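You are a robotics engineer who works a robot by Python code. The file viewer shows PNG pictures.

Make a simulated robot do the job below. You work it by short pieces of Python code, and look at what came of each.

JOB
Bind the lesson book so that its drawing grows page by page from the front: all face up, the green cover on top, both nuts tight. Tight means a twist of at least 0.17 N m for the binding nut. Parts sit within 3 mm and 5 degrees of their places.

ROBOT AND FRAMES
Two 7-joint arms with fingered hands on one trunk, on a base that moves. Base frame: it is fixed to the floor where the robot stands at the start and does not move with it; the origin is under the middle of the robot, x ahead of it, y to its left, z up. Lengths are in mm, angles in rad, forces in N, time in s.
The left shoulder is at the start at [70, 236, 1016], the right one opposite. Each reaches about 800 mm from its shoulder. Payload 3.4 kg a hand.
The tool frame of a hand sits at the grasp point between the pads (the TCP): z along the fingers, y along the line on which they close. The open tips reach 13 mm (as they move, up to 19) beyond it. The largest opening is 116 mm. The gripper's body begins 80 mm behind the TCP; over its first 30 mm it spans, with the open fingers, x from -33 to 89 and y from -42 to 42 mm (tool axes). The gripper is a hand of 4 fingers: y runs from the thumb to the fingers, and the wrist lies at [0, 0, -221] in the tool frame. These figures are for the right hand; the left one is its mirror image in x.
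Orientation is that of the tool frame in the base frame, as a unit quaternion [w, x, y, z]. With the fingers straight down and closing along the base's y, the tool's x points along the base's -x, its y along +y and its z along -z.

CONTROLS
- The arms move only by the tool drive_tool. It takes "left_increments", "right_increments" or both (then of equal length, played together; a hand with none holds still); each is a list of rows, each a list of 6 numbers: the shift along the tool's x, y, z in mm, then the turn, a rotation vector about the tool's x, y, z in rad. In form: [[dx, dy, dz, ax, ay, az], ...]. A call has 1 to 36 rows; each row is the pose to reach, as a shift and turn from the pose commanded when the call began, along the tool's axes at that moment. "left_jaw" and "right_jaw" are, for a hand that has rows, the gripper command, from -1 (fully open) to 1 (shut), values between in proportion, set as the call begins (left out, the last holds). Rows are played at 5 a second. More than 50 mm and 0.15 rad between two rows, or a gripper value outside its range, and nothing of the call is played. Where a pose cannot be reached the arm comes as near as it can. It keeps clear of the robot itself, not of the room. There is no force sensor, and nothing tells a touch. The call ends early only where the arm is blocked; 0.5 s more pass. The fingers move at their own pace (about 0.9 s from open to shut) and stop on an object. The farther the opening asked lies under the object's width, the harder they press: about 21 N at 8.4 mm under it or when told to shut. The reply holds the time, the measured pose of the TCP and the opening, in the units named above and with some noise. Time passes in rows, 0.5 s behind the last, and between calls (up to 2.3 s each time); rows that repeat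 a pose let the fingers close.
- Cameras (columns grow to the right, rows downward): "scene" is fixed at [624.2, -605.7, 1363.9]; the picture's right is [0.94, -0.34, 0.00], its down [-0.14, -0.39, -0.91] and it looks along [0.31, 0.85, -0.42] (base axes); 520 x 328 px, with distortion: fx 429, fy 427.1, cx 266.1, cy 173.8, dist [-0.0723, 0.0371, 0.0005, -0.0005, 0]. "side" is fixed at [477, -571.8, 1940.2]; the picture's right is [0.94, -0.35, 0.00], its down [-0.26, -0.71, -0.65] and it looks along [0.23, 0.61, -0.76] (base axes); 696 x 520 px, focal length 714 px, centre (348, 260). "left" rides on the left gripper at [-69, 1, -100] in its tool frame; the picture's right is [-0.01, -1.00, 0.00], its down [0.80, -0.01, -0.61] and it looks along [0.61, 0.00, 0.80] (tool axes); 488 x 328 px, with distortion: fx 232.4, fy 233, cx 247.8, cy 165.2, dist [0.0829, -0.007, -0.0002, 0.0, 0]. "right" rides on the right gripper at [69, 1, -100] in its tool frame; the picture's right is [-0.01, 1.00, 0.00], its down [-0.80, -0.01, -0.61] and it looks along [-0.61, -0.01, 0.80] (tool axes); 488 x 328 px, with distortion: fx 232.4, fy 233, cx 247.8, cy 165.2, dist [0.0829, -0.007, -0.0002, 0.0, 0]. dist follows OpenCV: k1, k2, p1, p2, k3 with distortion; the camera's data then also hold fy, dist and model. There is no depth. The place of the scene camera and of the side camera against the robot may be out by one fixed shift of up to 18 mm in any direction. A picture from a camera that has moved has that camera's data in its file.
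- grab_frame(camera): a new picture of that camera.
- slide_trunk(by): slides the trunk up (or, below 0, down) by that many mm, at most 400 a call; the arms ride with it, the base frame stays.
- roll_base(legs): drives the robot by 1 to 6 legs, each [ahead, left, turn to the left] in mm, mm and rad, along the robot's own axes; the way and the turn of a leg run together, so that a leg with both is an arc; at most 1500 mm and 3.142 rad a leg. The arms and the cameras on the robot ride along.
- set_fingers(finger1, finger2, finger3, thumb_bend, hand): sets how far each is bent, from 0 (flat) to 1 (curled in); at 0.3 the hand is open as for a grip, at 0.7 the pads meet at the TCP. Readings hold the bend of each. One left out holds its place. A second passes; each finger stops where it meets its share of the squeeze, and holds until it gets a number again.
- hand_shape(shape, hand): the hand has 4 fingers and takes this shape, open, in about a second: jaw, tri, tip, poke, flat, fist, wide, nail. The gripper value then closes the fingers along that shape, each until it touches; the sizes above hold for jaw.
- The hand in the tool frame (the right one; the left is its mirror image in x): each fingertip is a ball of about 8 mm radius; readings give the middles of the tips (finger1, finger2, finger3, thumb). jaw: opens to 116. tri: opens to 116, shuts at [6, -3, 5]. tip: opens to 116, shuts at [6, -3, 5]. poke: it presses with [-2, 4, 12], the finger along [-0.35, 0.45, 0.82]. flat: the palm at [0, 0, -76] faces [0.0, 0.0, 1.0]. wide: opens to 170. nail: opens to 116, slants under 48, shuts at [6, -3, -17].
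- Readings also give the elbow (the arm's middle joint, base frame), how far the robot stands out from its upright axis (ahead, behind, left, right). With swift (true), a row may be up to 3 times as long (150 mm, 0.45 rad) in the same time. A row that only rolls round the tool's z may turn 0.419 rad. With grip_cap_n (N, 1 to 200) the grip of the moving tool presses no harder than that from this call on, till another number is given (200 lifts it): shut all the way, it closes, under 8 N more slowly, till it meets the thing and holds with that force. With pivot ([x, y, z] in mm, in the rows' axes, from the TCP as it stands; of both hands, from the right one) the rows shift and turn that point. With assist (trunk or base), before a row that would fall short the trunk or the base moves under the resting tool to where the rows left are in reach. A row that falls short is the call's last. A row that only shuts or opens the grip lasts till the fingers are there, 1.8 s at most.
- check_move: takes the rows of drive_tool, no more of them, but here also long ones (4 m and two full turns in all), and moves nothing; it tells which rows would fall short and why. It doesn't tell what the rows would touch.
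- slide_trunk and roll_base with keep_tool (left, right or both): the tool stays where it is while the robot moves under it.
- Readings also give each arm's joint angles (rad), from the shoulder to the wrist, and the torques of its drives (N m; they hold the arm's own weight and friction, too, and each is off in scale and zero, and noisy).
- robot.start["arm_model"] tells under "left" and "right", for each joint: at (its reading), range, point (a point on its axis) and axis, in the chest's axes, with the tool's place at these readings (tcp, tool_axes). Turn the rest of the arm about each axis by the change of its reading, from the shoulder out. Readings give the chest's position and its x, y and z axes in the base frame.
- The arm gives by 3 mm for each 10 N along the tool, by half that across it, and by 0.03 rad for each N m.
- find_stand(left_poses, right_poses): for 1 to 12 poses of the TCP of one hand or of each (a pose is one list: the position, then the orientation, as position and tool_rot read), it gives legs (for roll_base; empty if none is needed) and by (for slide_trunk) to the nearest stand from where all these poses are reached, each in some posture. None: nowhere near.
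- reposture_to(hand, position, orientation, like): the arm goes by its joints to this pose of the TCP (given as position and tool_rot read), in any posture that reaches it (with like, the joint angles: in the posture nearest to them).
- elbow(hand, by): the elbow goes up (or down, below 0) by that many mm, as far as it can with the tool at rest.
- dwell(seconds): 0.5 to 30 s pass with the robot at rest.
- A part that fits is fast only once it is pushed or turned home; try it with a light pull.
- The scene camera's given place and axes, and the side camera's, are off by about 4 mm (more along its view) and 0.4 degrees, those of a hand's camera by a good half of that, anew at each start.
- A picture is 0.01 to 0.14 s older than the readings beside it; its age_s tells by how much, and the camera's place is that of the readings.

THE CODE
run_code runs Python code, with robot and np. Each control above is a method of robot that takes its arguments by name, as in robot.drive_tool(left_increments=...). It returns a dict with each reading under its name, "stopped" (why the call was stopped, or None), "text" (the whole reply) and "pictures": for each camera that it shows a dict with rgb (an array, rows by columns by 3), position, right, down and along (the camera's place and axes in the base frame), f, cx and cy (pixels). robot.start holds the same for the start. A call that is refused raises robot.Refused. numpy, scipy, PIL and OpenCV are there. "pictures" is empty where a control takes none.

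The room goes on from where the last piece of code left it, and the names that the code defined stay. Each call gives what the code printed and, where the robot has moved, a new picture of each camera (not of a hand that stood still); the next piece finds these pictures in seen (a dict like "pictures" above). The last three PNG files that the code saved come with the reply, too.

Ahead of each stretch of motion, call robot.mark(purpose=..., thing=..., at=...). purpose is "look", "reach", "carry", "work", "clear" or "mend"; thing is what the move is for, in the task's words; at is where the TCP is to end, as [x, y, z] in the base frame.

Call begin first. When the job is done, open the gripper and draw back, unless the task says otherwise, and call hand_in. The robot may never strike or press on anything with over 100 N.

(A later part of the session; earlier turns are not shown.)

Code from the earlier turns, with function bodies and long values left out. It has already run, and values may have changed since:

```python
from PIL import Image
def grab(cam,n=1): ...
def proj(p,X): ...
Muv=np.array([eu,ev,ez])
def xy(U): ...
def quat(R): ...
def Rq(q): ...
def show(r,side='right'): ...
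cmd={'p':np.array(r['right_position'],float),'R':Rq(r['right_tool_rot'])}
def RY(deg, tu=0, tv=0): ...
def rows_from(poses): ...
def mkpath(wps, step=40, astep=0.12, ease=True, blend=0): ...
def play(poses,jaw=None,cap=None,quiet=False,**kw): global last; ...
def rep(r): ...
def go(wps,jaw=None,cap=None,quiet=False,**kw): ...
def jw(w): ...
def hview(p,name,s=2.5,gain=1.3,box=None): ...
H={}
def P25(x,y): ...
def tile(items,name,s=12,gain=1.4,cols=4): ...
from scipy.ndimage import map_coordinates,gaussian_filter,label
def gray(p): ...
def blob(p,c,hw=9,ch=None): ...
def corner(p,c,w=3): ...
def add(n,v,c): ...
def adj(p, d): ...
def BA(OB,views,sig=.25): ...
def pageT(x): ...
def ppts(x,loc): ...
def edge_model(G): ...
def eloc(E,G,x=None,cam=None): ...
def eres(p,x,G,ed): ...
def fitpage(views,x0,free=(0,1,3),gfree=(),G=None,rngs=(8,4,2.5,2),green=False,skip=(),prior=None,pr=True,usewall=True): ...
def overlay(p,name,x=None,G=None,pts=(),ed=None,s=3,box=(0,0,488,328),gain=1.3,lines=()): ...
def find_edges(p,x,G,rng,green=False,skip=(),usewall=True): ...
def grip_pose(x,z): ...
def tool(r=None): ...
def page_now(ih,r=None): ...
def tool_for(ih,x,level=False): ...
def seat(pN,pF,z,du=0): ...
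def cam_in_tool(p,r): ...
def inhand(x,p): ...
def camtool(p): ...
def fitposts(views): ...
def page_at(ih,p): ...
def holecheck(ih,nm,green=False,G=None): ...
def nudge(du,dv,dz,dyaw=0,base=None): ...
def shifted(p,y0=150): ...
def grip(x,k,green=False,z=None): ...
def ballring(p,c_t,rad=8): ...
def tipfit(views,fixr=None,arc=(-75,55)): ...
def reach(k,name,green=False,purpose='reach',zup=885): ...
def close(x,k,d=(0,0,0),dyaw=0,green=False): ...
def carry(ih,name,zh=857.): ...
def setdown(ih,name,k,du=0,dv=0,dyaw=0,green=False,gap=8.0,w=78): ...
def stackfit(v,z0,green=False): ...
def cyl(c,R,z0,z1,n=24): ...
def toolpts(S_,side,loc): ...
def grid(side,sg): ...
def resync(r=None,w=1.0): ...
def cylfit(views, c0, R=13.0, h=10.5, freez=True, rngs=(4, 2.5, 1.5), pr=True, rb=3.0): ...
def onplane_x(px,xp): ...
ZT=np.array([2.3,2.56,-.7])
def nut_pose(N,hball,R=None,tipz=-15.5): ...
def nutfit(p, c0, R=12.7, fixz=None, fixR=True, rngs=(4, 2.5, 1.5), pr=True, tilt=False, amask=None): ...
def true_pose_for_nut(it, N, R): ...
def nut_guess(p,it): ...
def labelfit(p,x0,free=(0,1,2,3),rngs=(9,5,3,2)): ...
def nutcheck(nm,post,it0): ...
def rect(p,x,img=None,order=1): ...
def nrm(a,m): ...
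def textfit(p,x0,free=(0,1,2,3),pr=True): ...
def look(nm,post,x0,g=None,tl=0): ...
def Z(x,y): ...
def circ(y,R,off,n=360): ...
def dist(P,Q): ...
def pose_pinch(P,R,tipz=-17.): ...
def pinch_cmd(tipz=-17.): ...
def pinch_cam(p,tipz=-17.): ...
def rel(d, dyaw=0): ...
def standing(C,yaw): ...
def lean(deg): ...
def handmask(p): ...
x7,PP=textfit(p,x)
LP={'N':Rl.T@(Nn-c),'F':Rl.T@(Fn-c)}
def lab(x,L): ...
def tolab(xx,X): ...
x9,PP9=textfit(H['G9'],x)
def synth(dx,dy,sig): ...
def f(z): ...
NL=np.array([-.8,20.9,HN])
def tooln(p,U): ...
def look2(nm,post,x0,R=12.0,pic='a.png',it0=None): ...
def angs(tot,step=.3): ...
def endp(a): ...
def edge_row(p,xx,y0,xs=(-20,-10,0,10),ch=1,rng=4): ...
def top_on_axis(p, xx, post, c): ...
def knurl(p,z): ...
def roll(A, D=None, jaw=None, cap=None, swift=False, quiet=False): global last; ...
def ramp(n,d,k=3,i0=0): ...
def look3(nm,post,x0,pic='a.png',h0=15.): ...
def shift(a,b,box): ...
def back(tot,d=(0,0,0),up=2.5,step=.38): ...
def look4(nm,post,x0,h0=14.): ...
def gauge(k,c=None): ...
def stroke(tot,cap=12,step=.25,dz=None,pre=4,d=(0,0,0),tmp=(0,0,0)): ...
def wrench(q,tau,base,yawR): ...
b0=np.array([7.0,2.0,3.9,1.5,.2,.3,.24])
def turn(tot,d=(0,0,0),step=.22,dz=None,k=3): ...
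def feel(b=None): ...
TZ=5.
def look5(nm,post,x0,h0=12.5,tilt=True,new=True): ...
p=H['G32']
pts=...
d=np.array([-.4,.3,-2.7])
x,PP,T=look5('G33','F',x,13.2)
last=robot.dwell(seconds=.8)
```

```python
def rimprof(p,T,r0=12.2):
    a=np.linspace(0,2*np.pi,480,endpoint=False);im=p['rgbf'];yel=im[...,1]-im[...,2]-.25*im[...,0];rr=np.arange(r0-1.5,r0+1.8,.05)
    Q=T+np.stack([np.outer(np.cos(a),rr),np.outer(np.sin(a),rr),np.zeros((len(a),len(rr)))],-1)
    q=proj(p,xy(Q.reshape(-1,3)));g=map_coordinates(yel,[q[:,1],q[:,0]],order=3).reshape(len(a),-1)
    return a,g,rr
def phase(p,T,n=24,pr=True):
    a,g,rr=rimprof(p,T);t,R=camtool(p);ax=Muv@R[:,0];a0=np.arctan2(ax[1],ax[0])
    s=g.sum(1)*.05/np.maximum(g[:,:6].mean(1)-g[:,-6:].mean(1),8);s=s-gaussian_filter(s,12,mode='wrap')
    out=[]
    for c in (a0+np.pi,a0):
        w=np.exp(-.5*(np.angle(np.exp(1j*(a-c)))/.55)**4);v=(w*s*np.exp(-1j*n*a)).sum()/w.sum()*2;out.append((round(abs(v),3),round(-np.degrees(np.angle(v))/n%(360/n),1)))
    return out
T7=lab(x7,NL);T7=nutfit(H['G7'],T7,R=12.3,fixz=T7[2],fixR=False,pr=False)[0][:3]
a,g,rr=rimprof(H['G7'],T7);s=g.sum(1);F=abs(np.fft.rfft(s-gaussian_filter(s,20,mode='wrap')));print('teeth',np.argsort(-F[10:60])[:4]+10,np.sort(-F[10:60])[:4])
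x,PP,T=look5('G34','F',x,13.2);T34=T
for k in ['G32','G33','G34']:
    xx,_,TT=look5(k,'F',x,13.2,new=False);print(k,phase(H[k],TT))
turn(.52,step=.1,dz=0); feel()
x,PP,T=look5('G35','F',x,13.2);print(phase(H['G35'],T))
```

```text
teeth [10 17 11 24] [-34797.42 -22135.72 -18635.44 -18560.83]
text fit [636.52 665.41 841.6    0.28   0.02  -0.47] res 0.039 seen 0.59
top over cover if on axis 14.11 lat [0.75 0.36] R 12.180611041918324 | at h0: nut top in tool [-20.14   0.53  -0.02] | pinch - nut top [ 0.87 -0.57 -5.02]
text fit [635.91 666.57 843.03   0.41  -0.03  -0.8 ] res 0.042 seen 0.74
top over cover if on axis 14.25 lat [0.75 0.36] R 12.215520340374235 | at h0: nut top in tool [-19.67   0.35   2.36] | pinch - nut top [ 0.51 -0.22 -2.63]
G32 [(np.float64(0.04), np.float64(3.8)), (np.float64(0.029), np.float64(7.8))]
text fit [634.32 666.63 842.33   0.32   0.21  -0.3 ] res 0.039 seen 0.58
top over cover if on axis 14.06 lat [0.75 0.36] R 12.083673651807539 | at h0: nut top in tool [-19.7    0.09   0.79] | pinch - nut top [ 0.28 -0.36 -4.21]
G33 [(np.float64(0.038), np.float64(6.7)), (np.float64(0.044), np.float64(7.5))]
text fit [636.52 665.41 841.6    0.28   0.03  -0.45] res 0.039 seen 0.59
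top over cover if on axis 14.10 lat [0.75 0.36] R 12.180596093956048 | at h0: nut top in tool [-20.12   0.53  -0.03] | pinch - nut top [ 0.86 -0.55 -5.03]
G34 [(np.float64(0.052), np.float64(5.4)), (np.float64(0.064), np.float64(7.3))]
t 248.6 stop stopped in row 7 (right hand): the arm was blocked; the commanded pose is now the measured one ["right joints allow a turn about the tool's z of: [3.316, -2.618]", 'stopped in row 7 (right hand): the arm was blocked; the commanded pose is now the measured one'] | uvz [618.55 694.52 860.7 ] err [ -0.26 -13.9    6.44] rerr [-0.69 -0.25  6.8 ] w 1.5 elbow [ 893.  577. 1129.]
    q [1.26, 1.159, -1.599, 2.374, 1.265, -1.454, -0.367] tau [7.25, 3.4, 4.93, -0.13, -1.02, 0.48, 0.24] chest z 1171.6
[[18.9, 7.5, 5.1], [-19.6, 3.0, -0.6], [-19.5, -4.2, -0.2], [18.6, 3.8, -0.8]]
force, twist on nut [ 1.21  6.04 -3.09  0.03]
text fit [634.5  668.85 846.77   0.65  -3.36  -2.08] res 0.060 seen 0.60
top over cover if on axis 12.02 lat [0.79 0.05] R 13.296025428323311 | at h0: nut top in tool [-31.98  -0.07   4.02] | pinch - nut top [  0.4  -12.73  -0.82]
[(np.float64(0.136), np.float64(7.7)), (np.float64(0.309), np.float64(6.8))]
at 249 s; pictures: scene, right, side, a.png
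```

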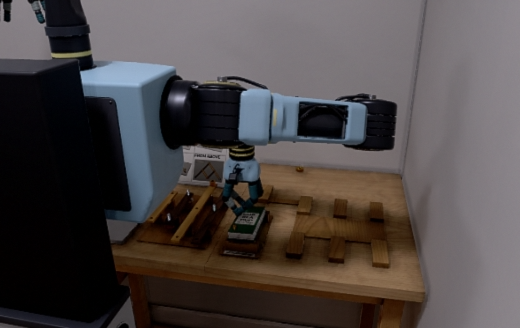

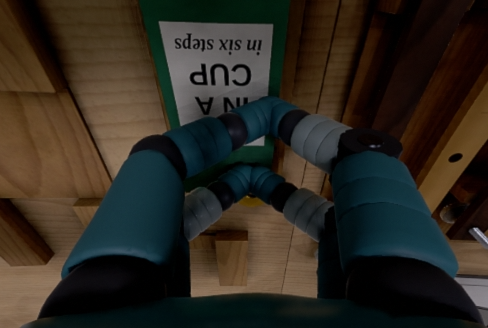

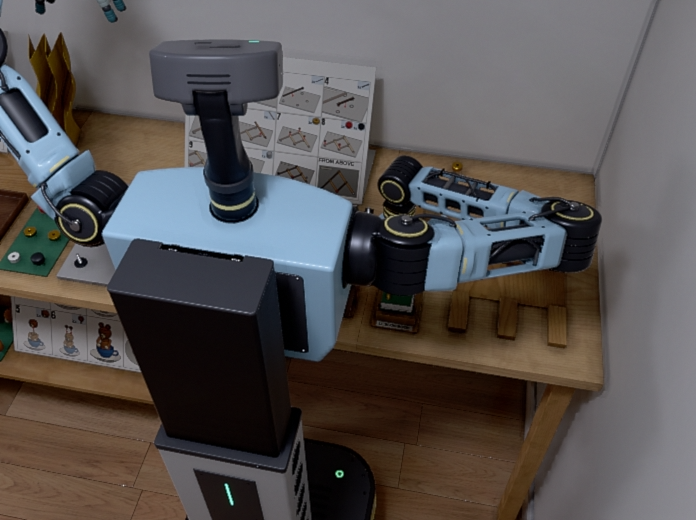

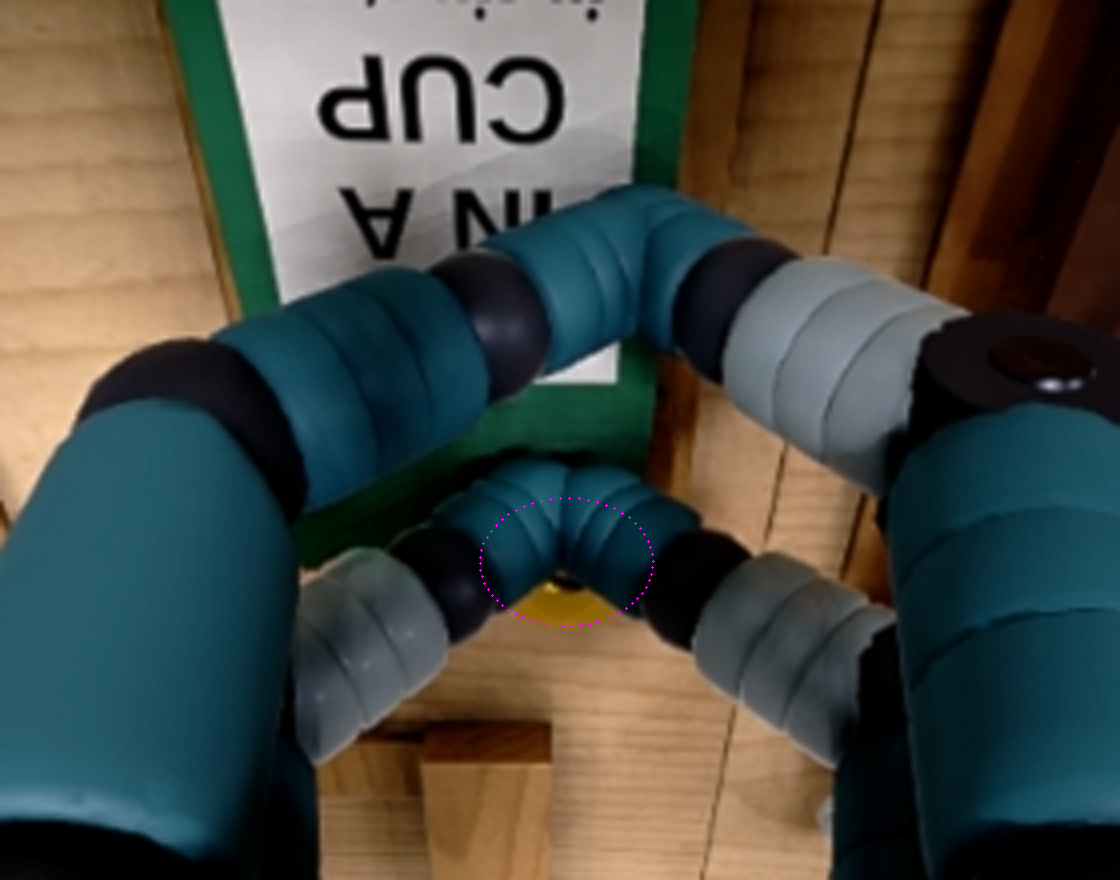

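```python
H['G35s']=grab('scene',16)
resync()
w=[nudge(0,-1.5,1),nudge(0,-3,2.5),nudge(0,-4,5),nudge(0,-4,8)]
robot.mark(purpose='mend',thing='lesson book',at=[float(a) for a in w[-1][0]])
play(w); print(last['right_fingertips']); feel()
p=H['G36']=grab('right',8); x,PP=textfit(p,x9,pr=False); x,PP=textfit(p,x,free=(0,1,2,3,4,5))
ps=grab('scene',24);H['G36s']=ps
tile([(H['G23s'],(240,220),42),(H['G35s'],(240,220),42),(ps,(240,220),42)],'b.png',s=7,gain=2.0)
```

```text
resync [619.74 694.77 860.21]
t 250.1 stop None ["right joints allow a turn about the tool's z of: [3.316, -2.618]"] | uvz [620.58 690.71 869.1 ] err [ 0.83 -0.06  0.89] rerr [0.18 0.06 0.11] w 1.1 elbow [ 900.  571. 1134.]
    q [1.271, 1.175, -1.583, 2.407, 1.283, -1.473, -0.354] tau [6.98, 2.39, 4.01, 2.4, 0.33, 0.16, 0.2] chest z 1171.3
[[18.9, 7.5, 5.1], [-19.6, 3.0, -0.6], [-19.5, -4.2, -0.2], [18.6, 3.8, -0.8]]
force, twist on nut [ 0.44 -1.25  2.03  0.05]
text fit [634.44 667.91 841.22   0.74   0.11  -1.1 ] res 0.044 seen 0.63
tile origin 198 178 scale 7.0
tile origin 198 178 scale 7.0
tile origin 198 178 scale 7.0
at 250 s; pictures: scene, right, side, b.png
```

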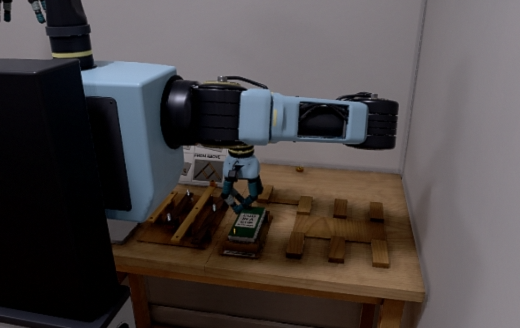

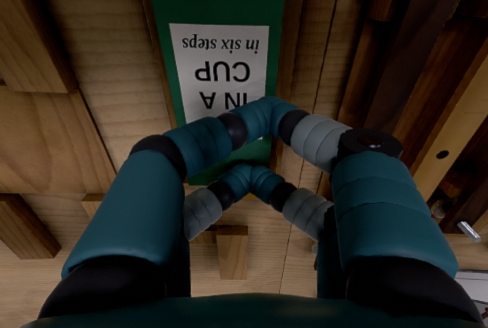

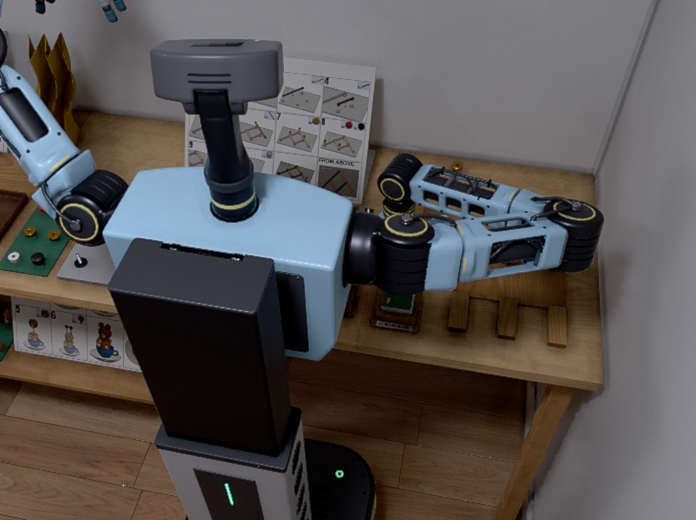

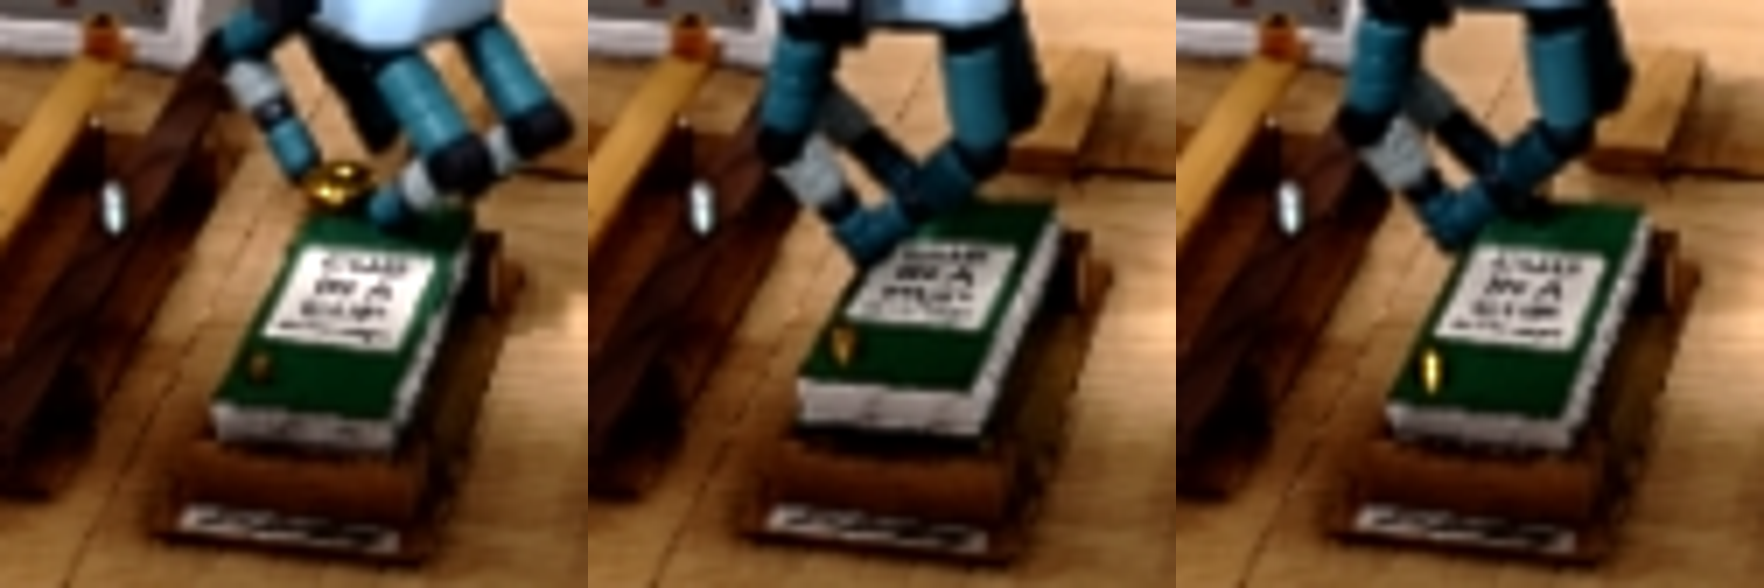

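```python
NF=lab(np.r_[x[:4],0,0],np.r_[LP['F'][:2]+[.5,1.0],13.1])
e=nut_guess(H['G36'],[-19.25,0,TZ])-NF; print(e)
Rw=RY(2); d=-e+[0,0,-2.5]
w=[nudge(0,0,1),nudge(0,d[1]*.15,1),nudge(d[0]*.5,d[1]*.55,0),nudge(d[0],d[1]*.9,d[2]*.4),nudge(d[0],d[1],d[2]*.8),nudge(*d)]
robot.mark(purpose='mend',thing='binding nut',at=[float(a) for a in w[-1][0]])
play(w,jaw=jw(34)); print(last['right_fingertips']); feel()
x,PP,T=look5('G37','F',x,13.1)
```

```text
[ -0.12 -16.64   9.46]
t 252.3 stop None ["right joints allow a turn about the tool's z of: [3.316, -2.618]"] | uvz [622.5  706.89 857.9 ] err [ 2.64 -0.52  1.65] rerr [ 0.02  0.02 -0.05] w 33.8 elbow [ 891.  577. 1126.]
    q [1.253, 1.141, -1.588, 2.332, 1.269, -1.452, -0.391] tau [6.5, 2.24, 3.92, 1.91, 0.12, 0.37, 0.16] chest z 1171.3
[[19.2, 25.5, 4.9], [-19.2, 24.4, 4.2], [-19.3, -25.5, 4.5], [18.7, -25.3, 4.6]]
force, twist on nut [-0.21  0.29 -0.67  0.08]
text fit [634.4  667.64 842.17   0.7    0.04  -0.34] res 0.044 seen 0.69
top over cover if on axis 14.25 lat [0.89 0.04] R 12.387984681596889 | at h0: nut top in tool [-19.78   1.01   2.38] | pinch - nut top [ 1.04 -0.53 -2.61]
at 252 s; pictures: scene, right, side, a.png
```

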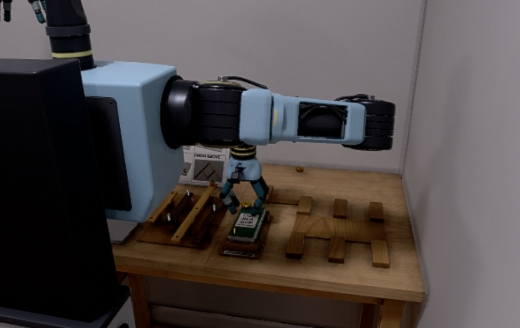

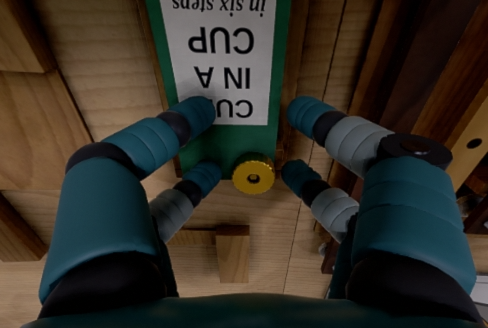

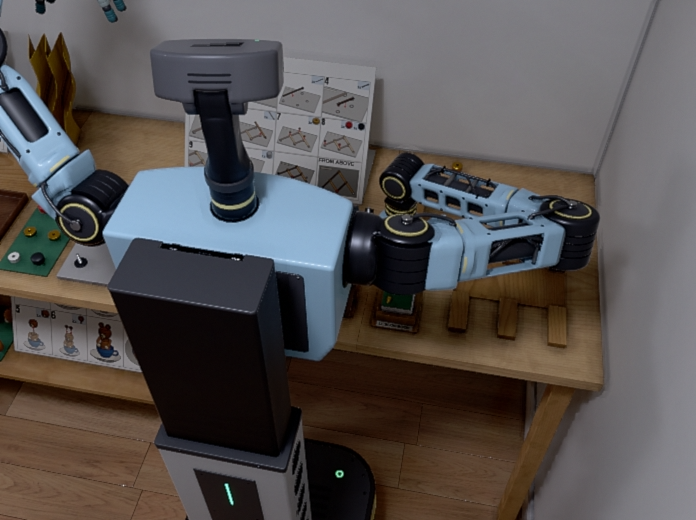

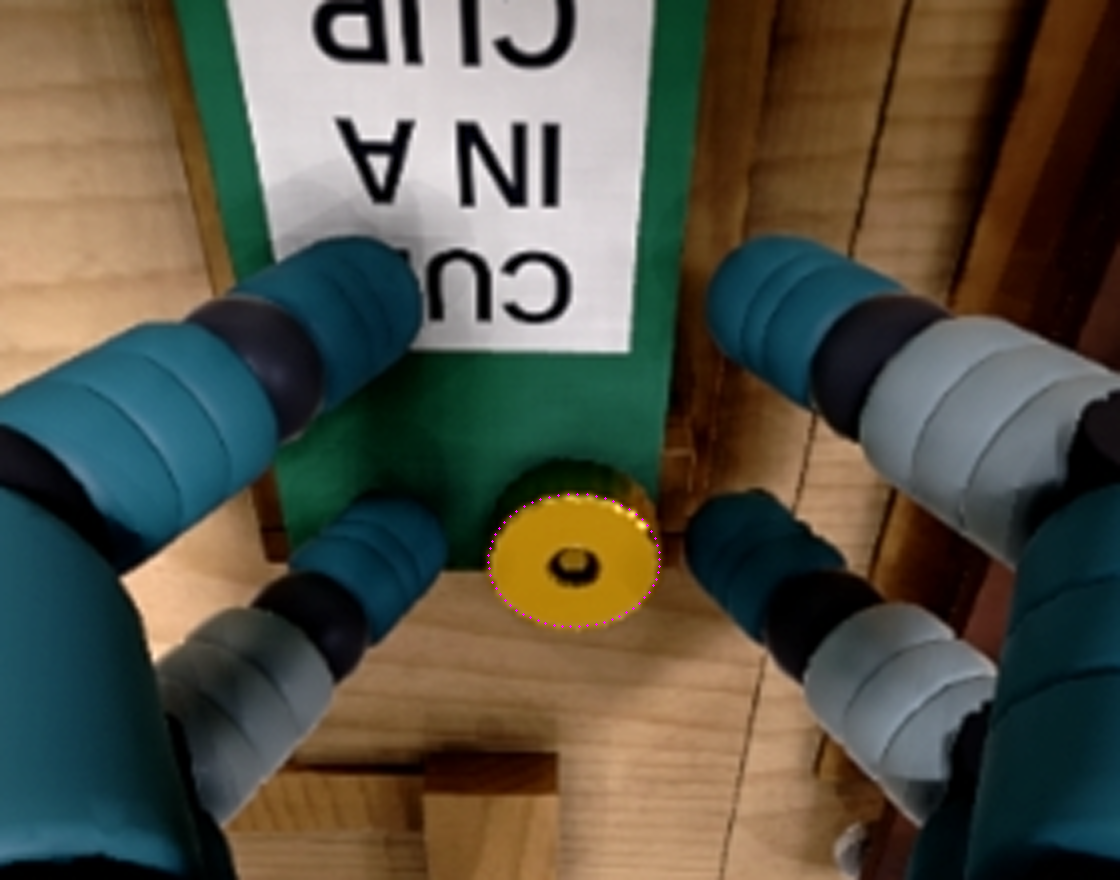

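```python
d=np.array([-.3,1.1,-1.6])
robot.mark(purpose='mend',thing='binding nut',at=[float(a) for a in nudge(*d)[0]])
play([nudge(*d)]); feel()
x,PP,T=look5('G38','F',x,13.1)
it=tooln(H['G38'],T)
if abs(it[0]+18.9)<.7 and abs(it[1])<1.5 and it[2]<1.5:
    robot.mark(purpose='work',thing='binding nut',at=[float(a) for a in cmd['p']])
    play([nudge(0,0,0)]*2,jaw=1,cap=200); print(last['right_fingertips'])
    last=robot.dwell(seconds=1.0); rep(last); print(last['right_fingertips']); feel()
    x,PP,T=look5('G39','F',x,13.1)
```

```text
t 252.9 stop None ["right joints allow a turn about the tool's z of: [3.316, -2.618]"] | uvz [620.84 707.27 855.4 ] err [ 1.28 -1.24  0.75] rerr [ 0.12 -0.04 -0.05] w 33.8 elbow [ 893.  578. 1124.]
    q [1.25, 1.14, -1.59, 2.327, 1.264, -1.447, -0.393] tau [6.5, 1.91, 3.72, 1.32, 0.23, 0.31, 0.13] chest z 1171.3
force, twist on nut [-0.08  0.02 -1.32  0.11]
text fit [634.63 667.08 842.32   0.84   0.04  -0.58] res 0.045 seen 0.68
top over cover if on axis 14.19 lat [0.86 0.04] R 12.326043809402693 | at h0: nut top in tool [-18.92   0.89   0.74] | pinch - nut top [ 0.92  0.31 -4.26]
t 254.9 stop None ["right joints allow a turn about the tool's z of: [3.316, -2.618]"] | uvz [620.95 707.1  855.2 ] err [ 1.39 -1.41  0.55] rerr [-0.03 -0.09 -0.05] w 3.6 elbow [ 893.  578. 1124.]
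    q [1.25, 1.138, -1.592, 2.327, 1.264, -1.447, -0.394] tau [7.31, 2.18, 4.67, 1.13, -0.31, 0.33, 0.24] chest z 1171.7
[[18.9, 5.7, 4.5], [-19.2, 16.9, 4.2], [-19.0, -16.1, 4.0], [18.9, -3.3, 4.3]]
t 255.9 stop None [] | uvz [620.95 707.1  855.2 ] err [ 1.39 -1.41  0.55] rerr [ 0.08  0.12 -0.05] w 3.6 elbow [ 893.  578. 1124.]
    q [1.25, 1.138, -1.592, 2.327, 1.264, -1.447, -0.394] tau [7.95, 2.68, 5.22, 0.59, -0.4, 0.38, 0.21] chest z 1171.7
[[18.9, 5.7, 4.5], [-19.2, 16.9, 4.2], [-19.0, -16.1, 4.0], [18.9, -3.3, 4.3]]
force, twist on nut [0.78 2.89 1.24 0.04]
text fit [634.44 667.55 841.45   0.89   0.28  -0.6 ] res 0.041 seen 0.56
top over cover if on axis 14.02 lat [0.98 0.04] R 12.265468644378434 | at h0: nut top in tool [-19.55   0.42   0.02] | pinch - nut top [ 0.47 -0.34 -4.98]
at 256 s; pictures: scene, right, side, a.png
```

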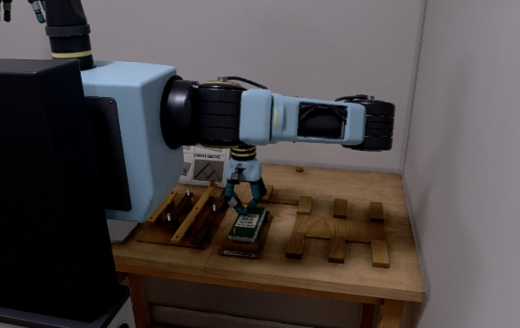

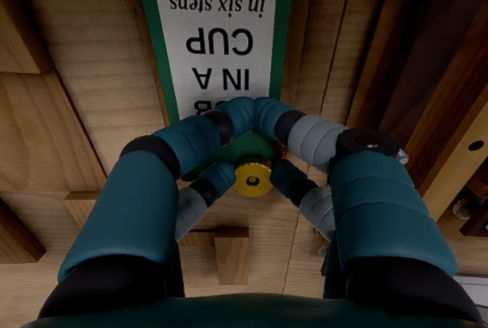

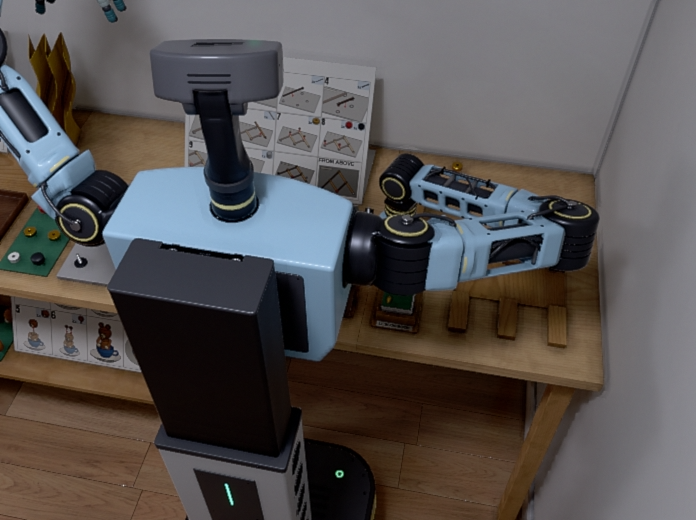

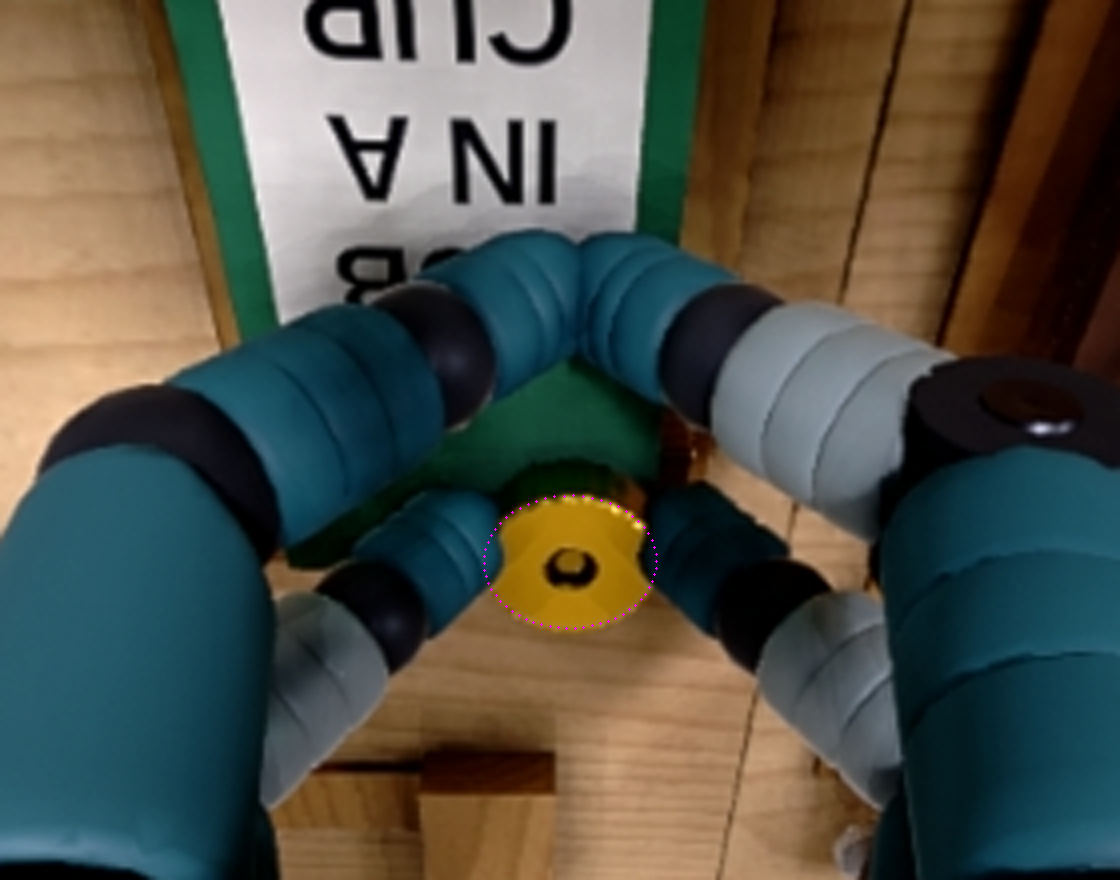

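```python
def nib(a,nm,post='F',d=(0,0,0),b=None):
    global x,PP,T
    robot.mark(purpose='work',thing='binding nut',at=endp(a))
    roll([a/2,a],[np.array(d)/2,d]); feel(b)
    x,PP,T=look5(nm,post,x,13.1)
nib(.06,'G40',d=(0,.3,0))
```

```text
t 256.8 stop None ["right joints allow a turn about the tool's z of: [3.316, -2.618]"] | uvz [619.7  707.97 854.7 ] err [ 1.3  -0.81  0.05] rerr [0.27 0.02 0.26] w 3.6 elbow [ 893.  578. 1124.]
    q [1.243, 1.138, -1.587, 2.328, 1.257, -1.445, -0.332] tau [6.8, 2.77, 3.82, 1.53, -0.27, 0.09, 0.32] chest z 1171.7
[[18.9, 5.7, 4.5], [-19.2, 16.9, 4.2], [-19.0, -16.1, 4.0], [18.9, -3.3, 4.3]]
force, twist on nut [ 1.59  1.47 -0.87 -0.04]
text fit [634.28 667.73 841.98   1.04   0.52  -0.31] res 0.038 seen 0.57
top over cover if on axis 14.00 lat [ 1.08 -0.02] R 12.075432768634247 | at h0: nut top in tool [-18.58   0.25  -0.43] | pinch - nut top [ 0.3   0.63 -5.43]
at 257 s; pictures: scene, right, side, a.png
```

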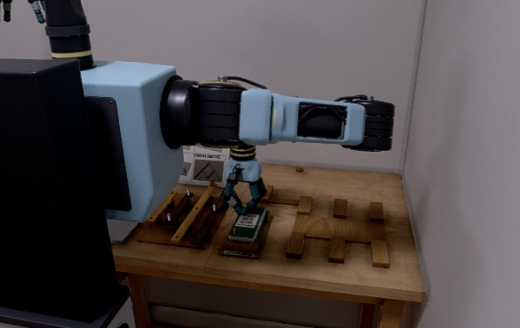

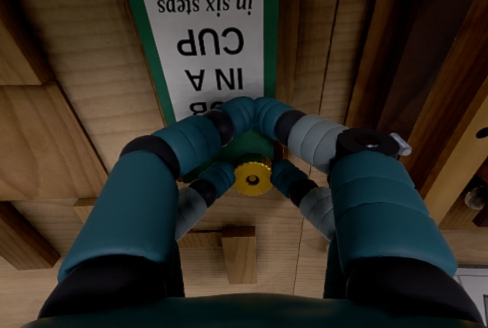

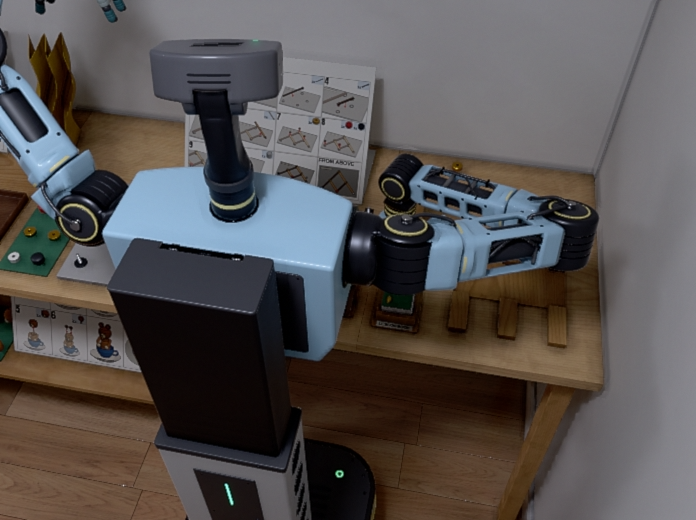

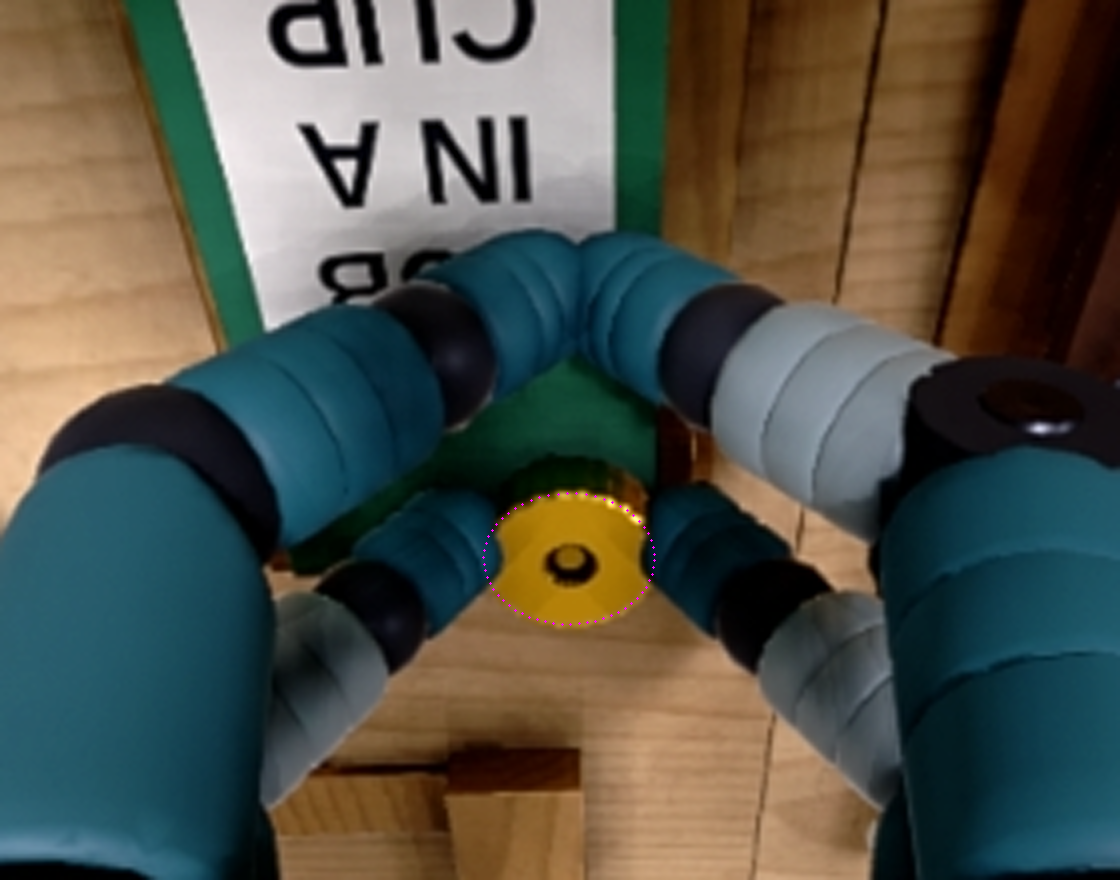

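```python
def feelv(b=None): return wrench(last['right_joint angles'],last['right_joint torques'],b0 if b is None else b,0)
for i in range(5):
    nib(.1,'G41_%d'%i)
    it=tooln(H['G41_%d'%i],T);F=feelv()
    if F[3]<-.1 or abs(it[0]+19)>1.3 or abs(F[1])>5 or last['stopped'] or x[3]<.3: break
```

```text
t 258.2 stop None ["right joints allow a turn about the tool's z of: [3.316, -2.793]"] | uvz [619.43 708.39 854.6 ] err [ 2.96 -0.47 -0.03] rerr [0.26 0.04 0.2 ] w 3.6 elbow [ 892.  580. 1122.]
    q [1.234, 1.131, -1.578, 2.327, 1.255, -1.452, -0.23] tau [6.77, 2.8, 3.35, 1.34, 0.28, 0.15, 0.41] chest z 1171.6
[[18.9, 5.7, 4.5], [-19.2, 16.9, 4.2], [-19.0, -16.1, 4.0], [18.9, -3.3, 4.3]]
force, twist on nut [ 0.73 -0.48 -0.88 -0.16]
text fit [635.08 668.57 841.73   0.69   0.33  -0.29] res 0.040 seen 0.58
top over cover if on axis 13.98 lat [ 0.54 -0.06] R 12.269294061650767 | at h0: nut top in tool [-17.96   0.67  -0.29] | pinch - nut top [ 0.84  1.17 -5.3 ]
at 258 s; pictures: scene, right, side, a.png
```

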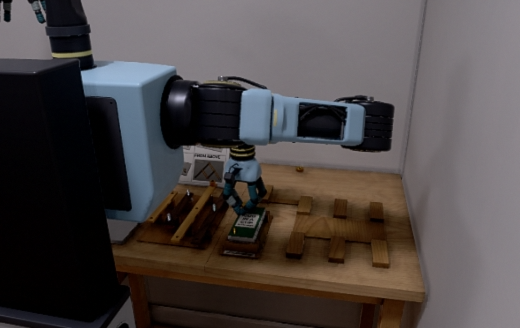

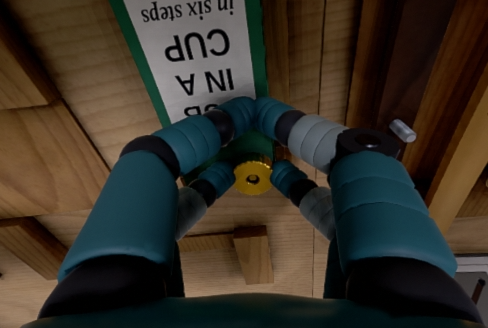

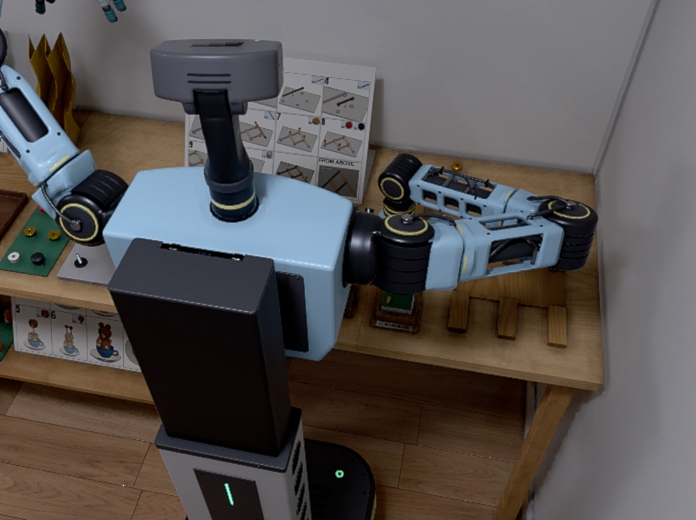

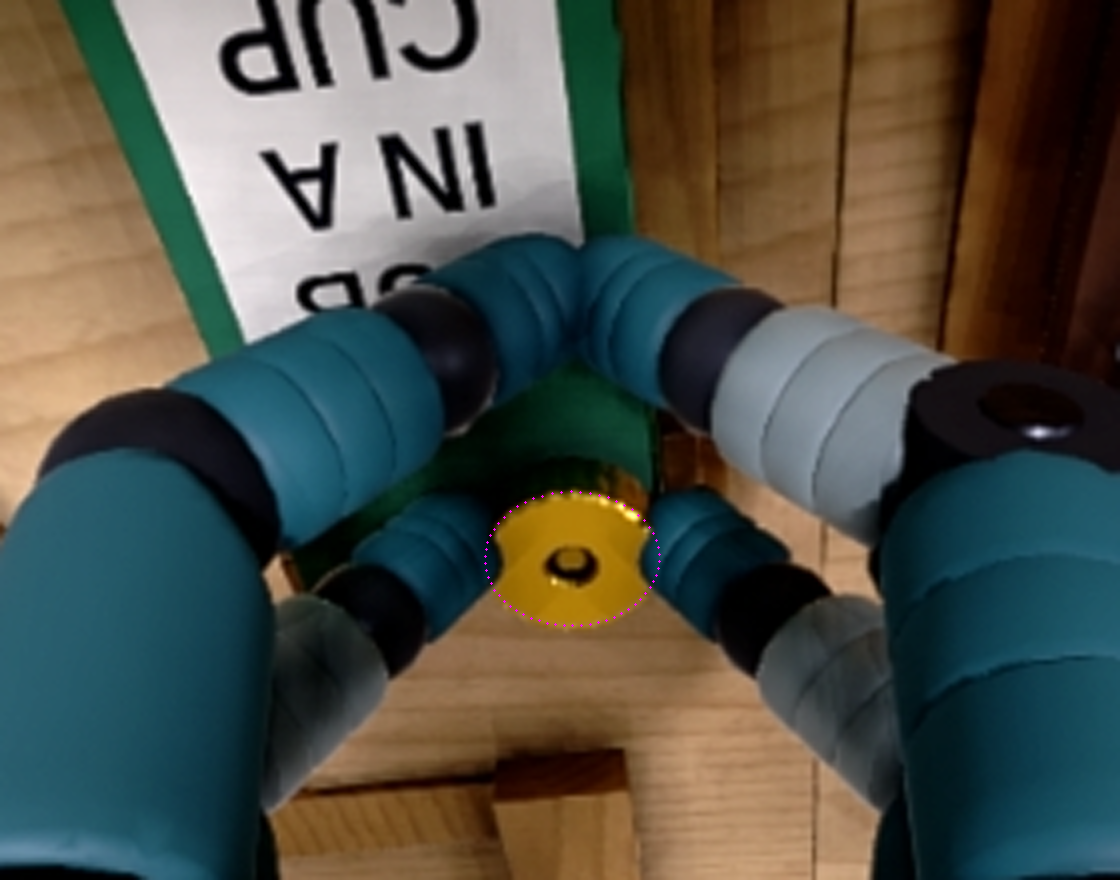

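```python
nib(.06,'G42')
```

```text
t 259.1 stop None ["right joints allow a turn about the tool's z of: [3.142, -2.793]"] | uvz [615.45 707.79 855.  ] err [ 0.12 -1.23  0.37] rerr [ 0.34 -0.01  0.35] w 3.6 elbow [ 889.  579. 1123.]
    q [1.23, 1.124, -1.573, 2.327, 1.253, -1.457, -0.166] tau [6.13, 1.58, 3.67, 1.95, 0.48, 0.43, 0.33] chest z 1171.6
[[18.9, 5.7, 4.5], [-19.2, 16.9, 4.2], [-19.0, -16.1, 4.0], [18.9, -3.3, 4.3]]
force, twist on nut [-1.11 -1.04 -0.84 -0.11]
text fit [634.78 668.44 842.82   0.58   0.35  -0.33] res 0.039 seen 0.60
top over cover if on axis 14.02 lat [ 0.62 -0.11] R 12.20531016302492 | at h0: nut top in tool [-18.38   0.41  -0.43] | pinch - nut top [ 0.6   0.75 -5.43]
at 259 s; pictures: scene, right, side, a.png
```

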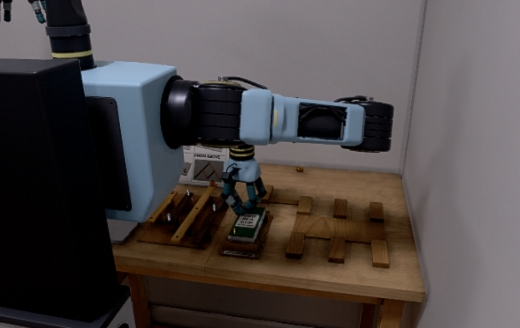

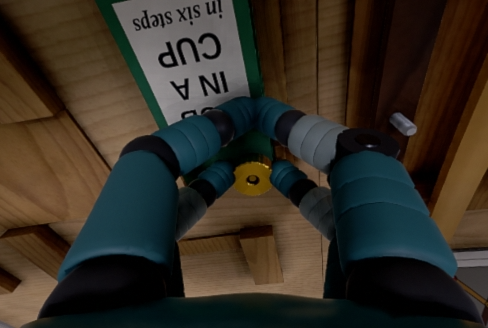

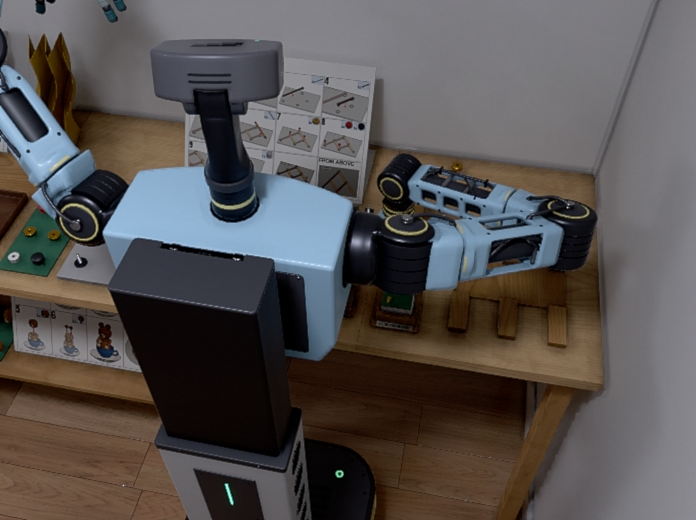

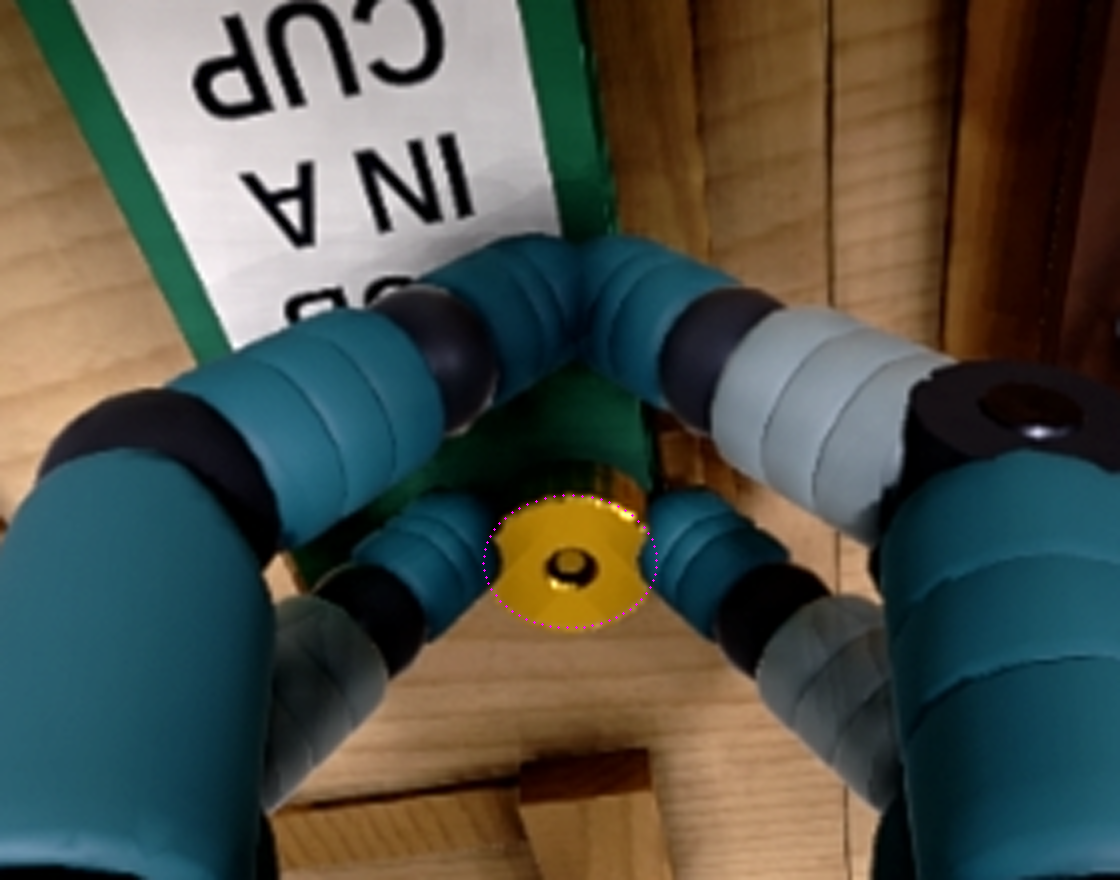

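```python
H['G42']=grab('right',24)
def unwrap(p,T):
    t,R=camtool(p);ax=Muv@R[:,0];a0=np.arctan2(ax[1],ax[0])
    a=a0+np.radians(np.arange(-180,180,.25));rr=np.arange(10,14.5,.05)
    Q=T+np.stack([np.outer(rr,np.cos(a)),np.outer(rr,np.sin(a)),np.zeros((len(rr),len(a)))],-1)
    q=proj(p,xy(Q.reshape(-1,3)))
    return np.stack([map_coordinates(p['rgbf'][...,c],[q[:,1],q[:,0]],order=3).reshape(len(rr),-1) for c in range(3)],-1)
ims=[];UW={}
import io,contextlib
for k in ['G38','G39','G40','G41_0','G42']:
    with contextlib.redirect_stdout(io.StringIO()): xx,_,TT=look5(k,'F',x,13.1,new=False)
    u_=unwrap(H[k],TT);UW[k]=u_;ims.append(np.clip(u_*1.8,0,255).astype(np.uint8));print(k,phase(H[k],TT))
Image.fromarray(np.vstack(ims)).resize((1440,900)).save('a.png')
tile([(H[k],(253,178),26) for k in ['G39','G40','G41_0','G42']],'b.png',s=12,gain=1.8,cols=2)
```

```text
G38 [(np.float64(0.051), np.float64(2.7)), (np.float64(0.011), np.float64(14.6))]
G39 [(np.float64(0.023), np.float64(8.0)), (np.float64(0.045), np.float64(13.9))]
G40 [(np.float64(0.078), np.float64(4.3)), (np.float64(0.048), np.float64(4.9))]
G41_0 [(np.float64(0.05), np.float64(2.2)), (np.float64(0.052), np.float64(5.9))]
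G42 [(np.float64(0.068), np.float64(4.3)), (np.float64(0.079), np.float64(4.4))]
tile origin 227 152 scale 12.0
tile origin 227 152 scale 12.0
tile origin 227 152 scale 12.0
tile origin 227 152 scale 12.0
at 259 s; pictures: a.png, b.png
```

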